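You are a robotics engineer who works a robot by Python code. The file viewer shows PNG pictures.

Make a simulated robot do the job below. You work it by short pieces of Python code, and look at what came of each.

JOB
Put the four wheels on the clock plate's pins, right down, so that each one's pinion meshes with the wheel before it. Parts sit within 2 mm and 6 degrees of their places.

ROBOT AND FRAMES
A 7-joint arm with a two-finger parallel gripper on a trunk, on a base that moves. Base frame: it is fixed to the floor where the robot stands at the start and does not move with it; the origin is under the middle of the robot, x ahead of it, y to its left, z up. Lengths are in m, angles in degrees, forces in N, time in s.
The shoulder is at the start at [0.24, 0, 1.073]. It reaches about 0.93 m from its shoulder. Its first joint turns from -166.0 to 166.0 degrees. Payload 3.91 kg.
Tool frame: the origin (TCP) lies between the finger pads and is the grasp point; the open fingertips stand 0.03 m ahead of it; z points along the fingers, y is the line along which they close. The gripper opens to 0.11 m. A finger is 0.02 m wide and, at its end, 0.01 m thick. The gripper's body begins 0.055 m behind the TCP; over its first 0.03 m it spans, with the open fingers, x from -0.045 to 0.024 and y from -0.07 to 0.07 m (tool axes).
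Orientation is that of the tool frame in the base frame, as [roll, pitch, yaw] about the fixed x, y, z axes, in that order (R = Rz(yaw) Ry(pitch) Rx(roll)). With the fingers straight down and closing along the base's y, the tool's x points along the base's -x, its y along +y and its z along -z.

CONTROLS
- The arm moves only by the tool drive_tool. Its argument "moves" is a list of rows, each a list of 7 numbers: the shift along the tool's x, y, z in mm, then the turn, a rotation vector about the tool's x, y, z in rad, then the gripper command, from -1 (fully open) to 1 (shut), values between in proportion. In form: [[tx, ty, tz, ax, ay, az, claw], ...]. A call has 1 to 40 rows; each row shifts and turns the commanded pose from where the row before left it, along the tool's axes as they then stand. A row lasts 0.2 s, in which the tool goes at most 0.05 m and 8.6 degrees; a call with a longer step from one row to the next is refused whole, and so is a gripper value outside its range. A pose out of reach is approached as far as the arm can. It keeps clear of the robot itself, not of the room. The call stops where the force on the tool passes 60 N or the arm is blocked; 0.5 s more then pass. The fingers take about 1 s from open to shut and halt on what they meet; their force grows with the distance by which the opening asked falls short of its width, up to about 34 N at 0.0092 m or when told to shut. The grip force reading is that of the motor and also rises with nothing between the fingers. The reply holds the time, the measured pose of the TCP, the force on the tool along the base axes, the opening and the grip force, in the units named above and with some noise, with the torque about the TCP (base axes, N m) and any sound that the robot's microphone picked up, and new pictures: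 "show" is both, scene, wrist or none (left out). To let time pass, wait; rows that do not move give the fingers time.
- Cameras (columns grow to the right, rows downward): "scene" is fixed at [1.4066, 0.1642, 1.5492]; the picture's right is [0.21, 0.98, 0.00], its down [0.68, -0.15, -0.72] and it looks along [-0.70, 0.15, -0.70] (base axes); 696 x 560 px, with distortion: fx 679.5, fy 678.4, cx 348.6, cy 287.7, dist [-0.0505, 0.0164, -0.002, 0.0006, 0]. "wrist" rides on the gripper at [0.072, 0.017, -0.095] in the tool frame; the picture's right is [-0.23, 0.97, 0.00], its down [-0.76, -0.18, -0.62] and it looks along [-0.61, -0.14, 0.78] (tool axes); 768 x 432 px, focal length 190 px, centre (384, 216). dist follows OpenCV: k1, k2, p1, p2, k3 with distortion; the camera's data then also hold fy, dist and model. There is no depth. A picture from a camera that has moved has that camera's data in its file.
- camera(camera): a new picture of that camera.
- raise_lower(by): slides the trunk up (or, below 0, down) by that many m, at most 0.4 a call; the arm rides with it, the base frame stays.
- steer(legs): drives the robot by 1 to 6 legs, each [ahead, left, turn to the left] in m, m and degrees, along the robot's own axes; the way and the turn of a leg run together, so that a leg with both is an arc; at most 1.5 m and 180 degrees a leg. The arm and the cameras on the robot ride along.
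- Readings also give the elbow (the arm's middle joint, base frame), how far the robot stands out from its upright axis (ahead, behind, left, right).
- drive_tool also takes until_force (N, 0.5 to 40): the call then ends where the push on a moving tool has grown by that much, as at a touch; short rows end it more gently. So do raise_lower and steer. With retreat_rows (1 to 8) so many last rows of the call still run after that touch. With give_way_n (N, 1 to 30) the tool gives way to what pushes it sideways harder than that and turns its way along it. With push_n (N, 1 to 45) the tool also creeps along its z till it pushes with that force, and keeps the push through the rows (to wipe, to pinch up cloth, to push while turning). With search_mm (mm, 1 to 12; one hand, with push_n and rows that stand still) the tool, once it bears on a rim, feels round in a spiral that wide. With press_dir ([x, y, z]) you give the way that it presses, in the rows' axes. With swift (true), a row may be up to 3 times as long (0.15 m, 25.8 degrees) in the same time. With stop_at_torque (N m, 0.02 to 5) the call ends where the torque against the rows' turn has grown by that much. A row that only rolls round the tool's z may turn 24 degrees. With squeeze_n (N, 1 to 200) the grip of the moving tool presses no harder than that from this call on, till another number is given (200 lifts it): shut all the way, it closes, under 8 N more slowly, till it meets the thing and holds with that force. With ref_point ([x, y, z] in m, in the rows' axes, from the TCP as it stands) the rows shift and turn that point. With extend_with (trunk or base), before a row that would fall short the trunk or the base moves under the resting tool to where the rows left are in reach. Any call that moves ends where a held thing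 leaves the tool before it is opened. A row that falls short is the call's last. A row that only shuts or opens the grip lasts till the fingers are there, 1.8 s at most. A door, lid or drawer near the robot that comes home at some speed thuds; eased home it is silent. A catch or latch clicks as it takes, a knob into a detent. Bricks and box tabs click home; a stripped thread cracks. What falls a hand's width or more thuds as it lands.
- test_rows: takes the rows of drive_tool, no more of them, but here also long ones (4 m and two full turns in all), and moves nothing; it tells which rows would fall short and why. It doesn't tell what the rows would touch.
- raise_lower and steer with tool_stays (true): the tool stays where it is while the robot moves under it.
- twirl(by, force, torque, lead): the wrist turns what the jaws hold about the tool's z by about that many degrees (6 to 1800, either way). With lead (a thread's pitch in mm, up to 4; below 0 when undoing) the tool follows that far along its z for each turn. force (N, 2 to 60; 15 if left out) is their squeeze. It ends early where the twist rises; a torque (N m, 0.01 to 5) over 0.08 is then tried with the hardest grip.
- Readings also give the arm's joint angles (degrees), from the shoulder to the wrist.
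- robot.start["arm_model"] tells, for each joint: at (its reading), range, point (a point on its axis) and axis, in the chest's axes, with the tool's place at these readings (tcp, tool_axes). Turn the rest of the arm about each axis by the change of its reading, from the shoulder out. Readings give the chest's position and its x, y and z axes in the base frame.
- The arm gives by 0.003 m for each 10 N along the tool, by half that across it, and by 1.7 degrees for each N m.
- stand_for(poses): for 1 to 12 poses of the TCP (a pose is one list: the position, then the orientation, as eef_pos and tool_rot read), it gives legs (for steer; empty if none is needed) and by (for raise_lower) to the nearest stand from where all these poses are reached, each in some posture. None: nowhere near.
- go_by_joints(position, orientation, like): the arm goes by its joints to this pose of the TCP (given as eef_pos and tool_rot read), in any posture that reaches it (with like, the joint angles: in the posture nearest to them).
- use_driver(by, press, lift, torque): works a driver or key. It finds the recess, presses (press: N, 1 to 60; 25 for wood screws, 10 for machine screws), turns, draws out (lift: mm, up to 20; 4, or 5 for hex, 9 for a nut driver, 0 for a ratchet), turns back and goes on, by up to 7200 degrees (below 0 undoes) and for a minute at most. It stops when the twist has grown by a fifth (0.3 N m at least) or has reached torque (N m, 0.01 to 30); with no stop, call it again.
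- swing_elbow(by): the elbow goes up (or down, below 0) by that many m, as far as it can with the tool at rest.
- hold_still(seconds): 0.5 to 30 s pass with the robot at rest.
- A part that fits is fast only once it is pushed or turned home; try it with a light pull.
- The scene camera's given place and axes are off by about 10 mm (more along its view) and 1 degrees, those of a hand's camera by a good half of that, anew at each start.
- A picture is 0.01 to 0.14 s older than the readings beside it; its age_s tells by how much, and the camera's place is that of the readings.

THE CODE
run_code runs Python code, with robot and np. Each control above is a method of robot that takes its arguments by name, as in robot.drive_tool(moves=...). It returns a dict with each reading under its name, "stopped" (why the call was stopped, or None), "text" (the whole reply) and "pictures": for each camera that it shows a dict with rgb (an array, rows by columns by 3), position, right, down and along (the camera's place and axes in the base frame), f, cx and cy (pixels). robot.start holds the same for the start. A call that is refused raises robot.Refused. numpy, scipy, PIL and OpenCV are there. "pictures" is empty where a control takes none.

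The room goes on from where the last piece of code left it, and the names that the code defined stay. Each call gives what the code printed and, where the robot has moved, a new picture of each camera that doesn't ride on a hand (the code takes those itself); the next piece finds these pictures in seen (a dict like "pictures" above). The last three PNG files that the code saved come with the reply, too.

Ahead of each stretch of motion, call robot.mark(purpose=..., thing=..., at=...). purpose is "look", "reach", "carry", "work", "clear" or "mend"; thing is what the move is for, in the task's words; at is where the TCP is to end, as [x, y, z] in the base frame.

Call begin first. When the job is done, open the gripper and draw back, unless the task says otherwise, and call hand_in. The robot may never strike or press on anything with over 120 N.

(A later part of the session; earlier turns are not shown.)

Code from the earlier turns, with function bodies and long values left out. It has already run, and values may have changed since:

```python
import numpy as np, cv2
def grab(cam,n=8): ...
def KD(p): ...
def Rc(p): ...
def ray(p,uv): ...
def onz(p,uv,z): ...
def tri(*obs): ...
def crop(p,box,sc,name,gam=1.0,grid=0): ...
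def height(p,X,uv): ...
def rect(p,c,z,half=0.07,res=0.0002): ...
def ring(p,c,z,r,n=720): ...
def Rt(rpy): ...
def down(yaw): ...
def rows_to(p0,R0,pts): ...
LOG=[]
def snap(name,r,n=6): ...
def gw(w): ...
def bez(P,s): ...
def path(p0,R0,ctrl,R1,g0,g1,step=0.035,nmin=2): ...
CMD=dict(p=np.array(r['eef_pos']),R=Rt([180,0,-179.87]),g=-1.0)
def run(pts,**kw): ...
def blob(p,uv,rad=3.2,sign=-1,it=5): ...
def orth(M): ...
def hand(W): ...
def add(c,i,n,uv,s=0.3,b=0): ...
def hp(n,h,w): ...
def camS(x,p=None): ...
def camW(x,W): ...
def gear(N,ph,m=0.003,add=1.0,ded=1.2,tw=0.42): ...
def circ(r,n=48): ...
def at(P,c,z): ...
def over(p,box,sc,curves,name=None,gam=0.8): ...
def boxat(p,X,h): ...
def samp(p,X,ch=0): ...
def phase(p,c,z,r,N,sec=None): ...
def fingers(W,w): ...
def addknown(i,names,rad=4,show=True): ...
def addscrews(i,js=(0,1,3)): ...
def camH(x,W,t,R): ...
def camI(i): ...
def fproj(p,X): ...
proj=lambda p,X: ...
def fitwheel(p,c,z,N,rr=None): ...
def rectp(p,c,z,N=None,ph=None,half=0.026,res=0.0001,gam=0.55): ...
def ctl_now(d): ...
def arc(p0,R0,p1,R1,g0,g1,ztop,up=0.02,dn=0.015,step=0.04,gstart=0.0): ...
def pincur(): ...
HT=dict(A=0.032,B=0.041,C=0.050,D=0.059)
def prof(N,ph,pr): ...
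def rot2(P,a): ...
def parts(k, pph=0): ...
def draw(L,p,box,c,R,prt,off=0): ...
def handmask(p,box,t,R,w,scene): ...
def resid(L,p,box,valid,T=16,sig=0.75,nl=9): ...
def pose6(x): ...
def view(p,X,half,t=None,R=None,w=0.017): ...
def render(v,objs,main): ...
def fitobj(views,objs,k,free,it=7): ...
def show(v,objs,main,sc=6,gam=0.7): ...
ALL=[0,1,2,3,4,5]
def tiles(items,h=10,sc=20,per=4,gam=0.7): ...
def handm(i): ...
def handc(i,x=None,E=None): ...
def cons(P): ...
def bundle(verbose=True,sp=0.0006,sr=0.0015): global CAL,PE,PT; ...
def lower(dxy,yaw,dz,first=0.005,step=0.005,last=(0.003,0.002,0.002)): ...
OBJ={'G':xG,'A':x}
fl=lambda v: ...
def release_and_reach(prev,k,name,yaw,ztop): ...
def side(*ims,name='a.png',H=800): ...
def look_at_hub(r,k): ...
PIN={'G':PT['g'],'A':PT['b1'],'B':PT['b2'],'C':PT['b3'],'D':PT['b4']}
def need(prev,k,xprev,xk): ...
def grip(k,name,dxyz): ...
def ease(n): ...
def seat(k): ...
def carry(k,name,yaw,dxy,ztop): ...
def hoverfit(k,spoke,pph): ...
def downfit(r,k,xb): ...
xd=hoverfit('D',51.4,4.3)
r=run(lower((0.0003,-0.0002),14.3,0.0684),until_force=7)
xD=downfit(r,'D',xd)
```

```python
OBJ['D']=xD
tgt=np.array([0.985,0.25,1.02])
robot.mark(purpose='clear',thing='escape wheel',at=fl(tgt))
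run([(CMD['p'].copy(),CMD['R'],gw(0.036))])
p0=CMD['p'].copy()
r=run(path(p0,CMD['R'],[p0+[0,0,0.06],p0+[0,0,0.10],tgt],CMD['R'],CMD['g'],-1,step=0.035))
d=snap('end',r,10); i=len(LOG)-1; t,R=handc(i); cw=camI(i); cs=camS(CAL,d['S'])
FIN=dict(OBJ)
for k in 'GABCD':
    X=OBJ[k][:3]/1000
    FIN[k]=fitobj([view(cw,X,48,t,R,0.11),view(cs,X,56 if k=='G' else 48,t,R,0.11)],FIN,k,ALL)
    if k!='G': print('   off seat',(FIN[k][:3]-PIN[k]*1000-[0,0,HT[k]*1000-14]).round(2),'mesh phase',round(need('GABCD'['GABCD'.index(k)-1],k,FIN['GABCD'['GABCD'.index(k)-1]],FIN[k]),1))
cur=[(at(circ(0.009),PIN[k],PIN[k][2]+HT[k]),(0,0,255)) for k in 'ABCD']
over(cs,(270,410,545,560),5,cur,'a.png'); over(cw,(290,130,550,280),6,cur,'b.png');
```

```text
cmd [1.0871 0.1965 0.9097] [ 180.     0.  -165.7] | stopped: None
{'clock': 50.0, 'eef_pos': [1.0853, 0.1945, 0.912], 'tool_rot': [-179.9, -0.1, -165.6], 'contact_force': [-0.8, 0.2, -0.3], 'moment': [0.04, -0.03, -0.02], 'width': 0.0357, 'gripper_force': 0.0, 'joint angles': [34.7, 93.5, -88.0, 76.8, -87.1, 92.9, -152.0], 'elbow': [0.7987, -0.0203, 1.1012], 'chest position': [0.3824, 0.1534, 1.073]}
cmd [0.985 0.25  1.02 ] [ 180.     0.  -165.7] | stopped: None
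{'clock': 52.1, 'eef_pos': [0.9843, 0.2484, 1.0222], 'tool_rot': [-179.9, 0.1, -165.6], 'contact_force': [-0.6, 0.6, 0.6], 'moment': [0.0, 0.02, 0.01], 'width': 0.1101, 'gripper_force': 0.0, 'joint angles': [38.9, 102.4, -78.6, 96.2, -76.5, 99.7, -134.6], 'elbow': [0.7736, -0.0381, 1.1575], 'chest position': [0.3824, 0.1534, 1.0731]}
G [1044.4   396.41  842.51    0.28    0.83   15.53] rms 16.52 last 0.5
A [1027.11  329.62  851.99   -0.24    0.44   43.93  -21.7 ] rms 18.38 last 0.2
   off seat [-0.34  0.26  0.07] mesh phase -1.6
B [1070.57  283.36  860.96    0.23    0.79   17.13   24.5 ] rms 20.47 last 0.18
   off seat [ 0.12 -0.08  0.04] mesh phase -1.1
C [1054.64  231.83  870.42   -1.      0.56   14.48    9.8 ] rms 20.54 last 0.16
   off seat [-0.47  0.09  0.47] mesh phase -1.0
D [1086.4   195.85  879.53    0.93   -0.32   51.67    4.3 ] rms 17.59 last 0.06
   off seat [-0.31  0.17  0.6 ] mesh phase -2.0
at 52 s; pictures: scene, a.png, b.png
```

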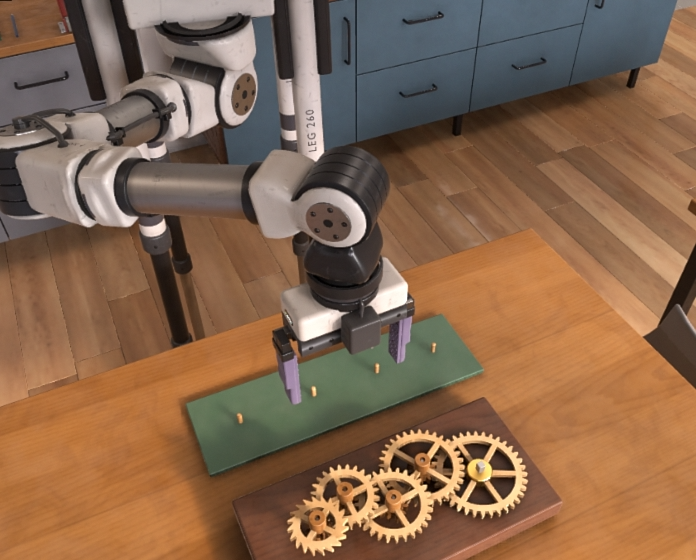

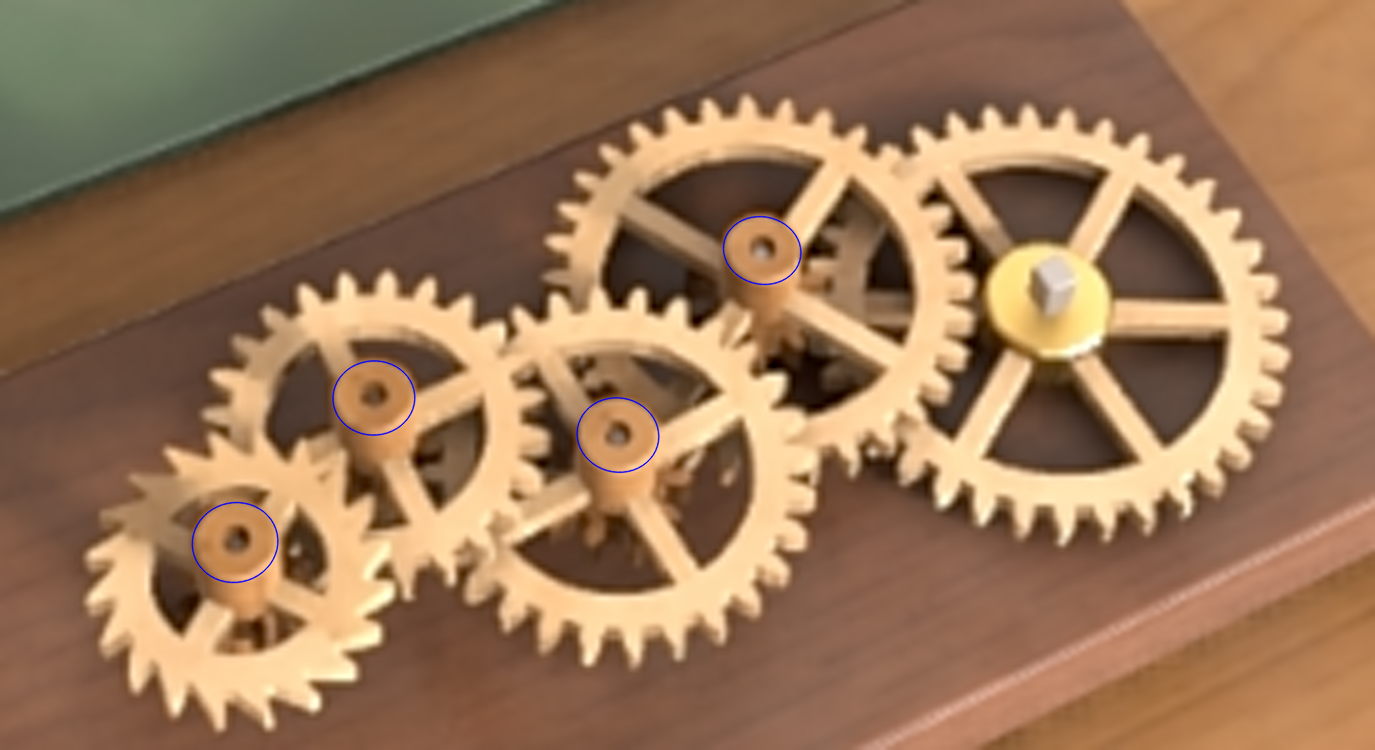

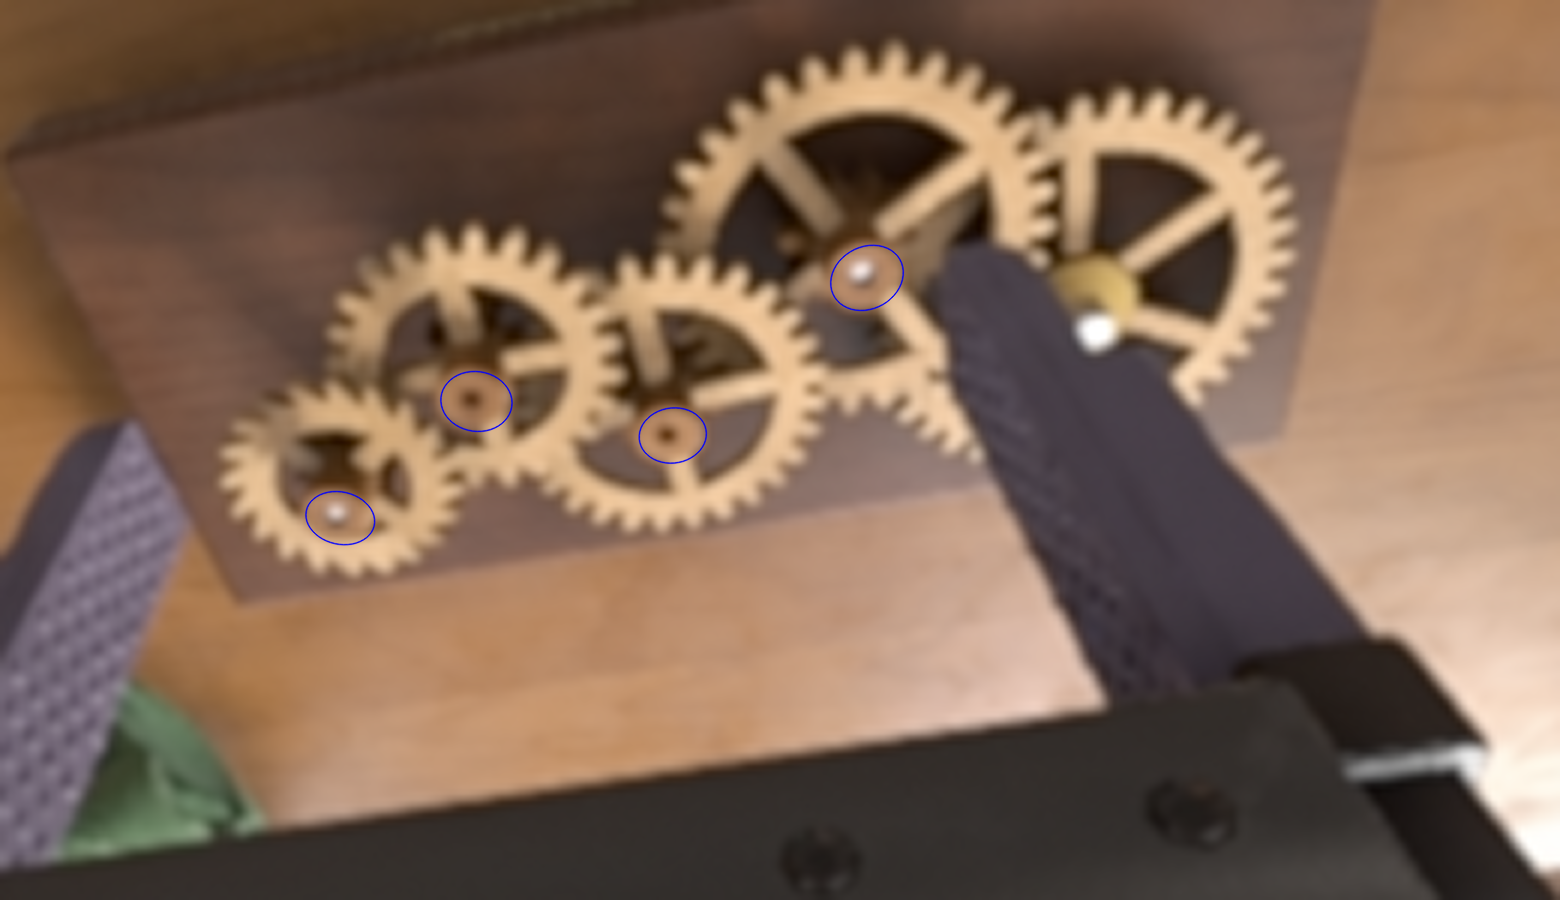

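Request:
hand_in()

```text
Handed in.
```

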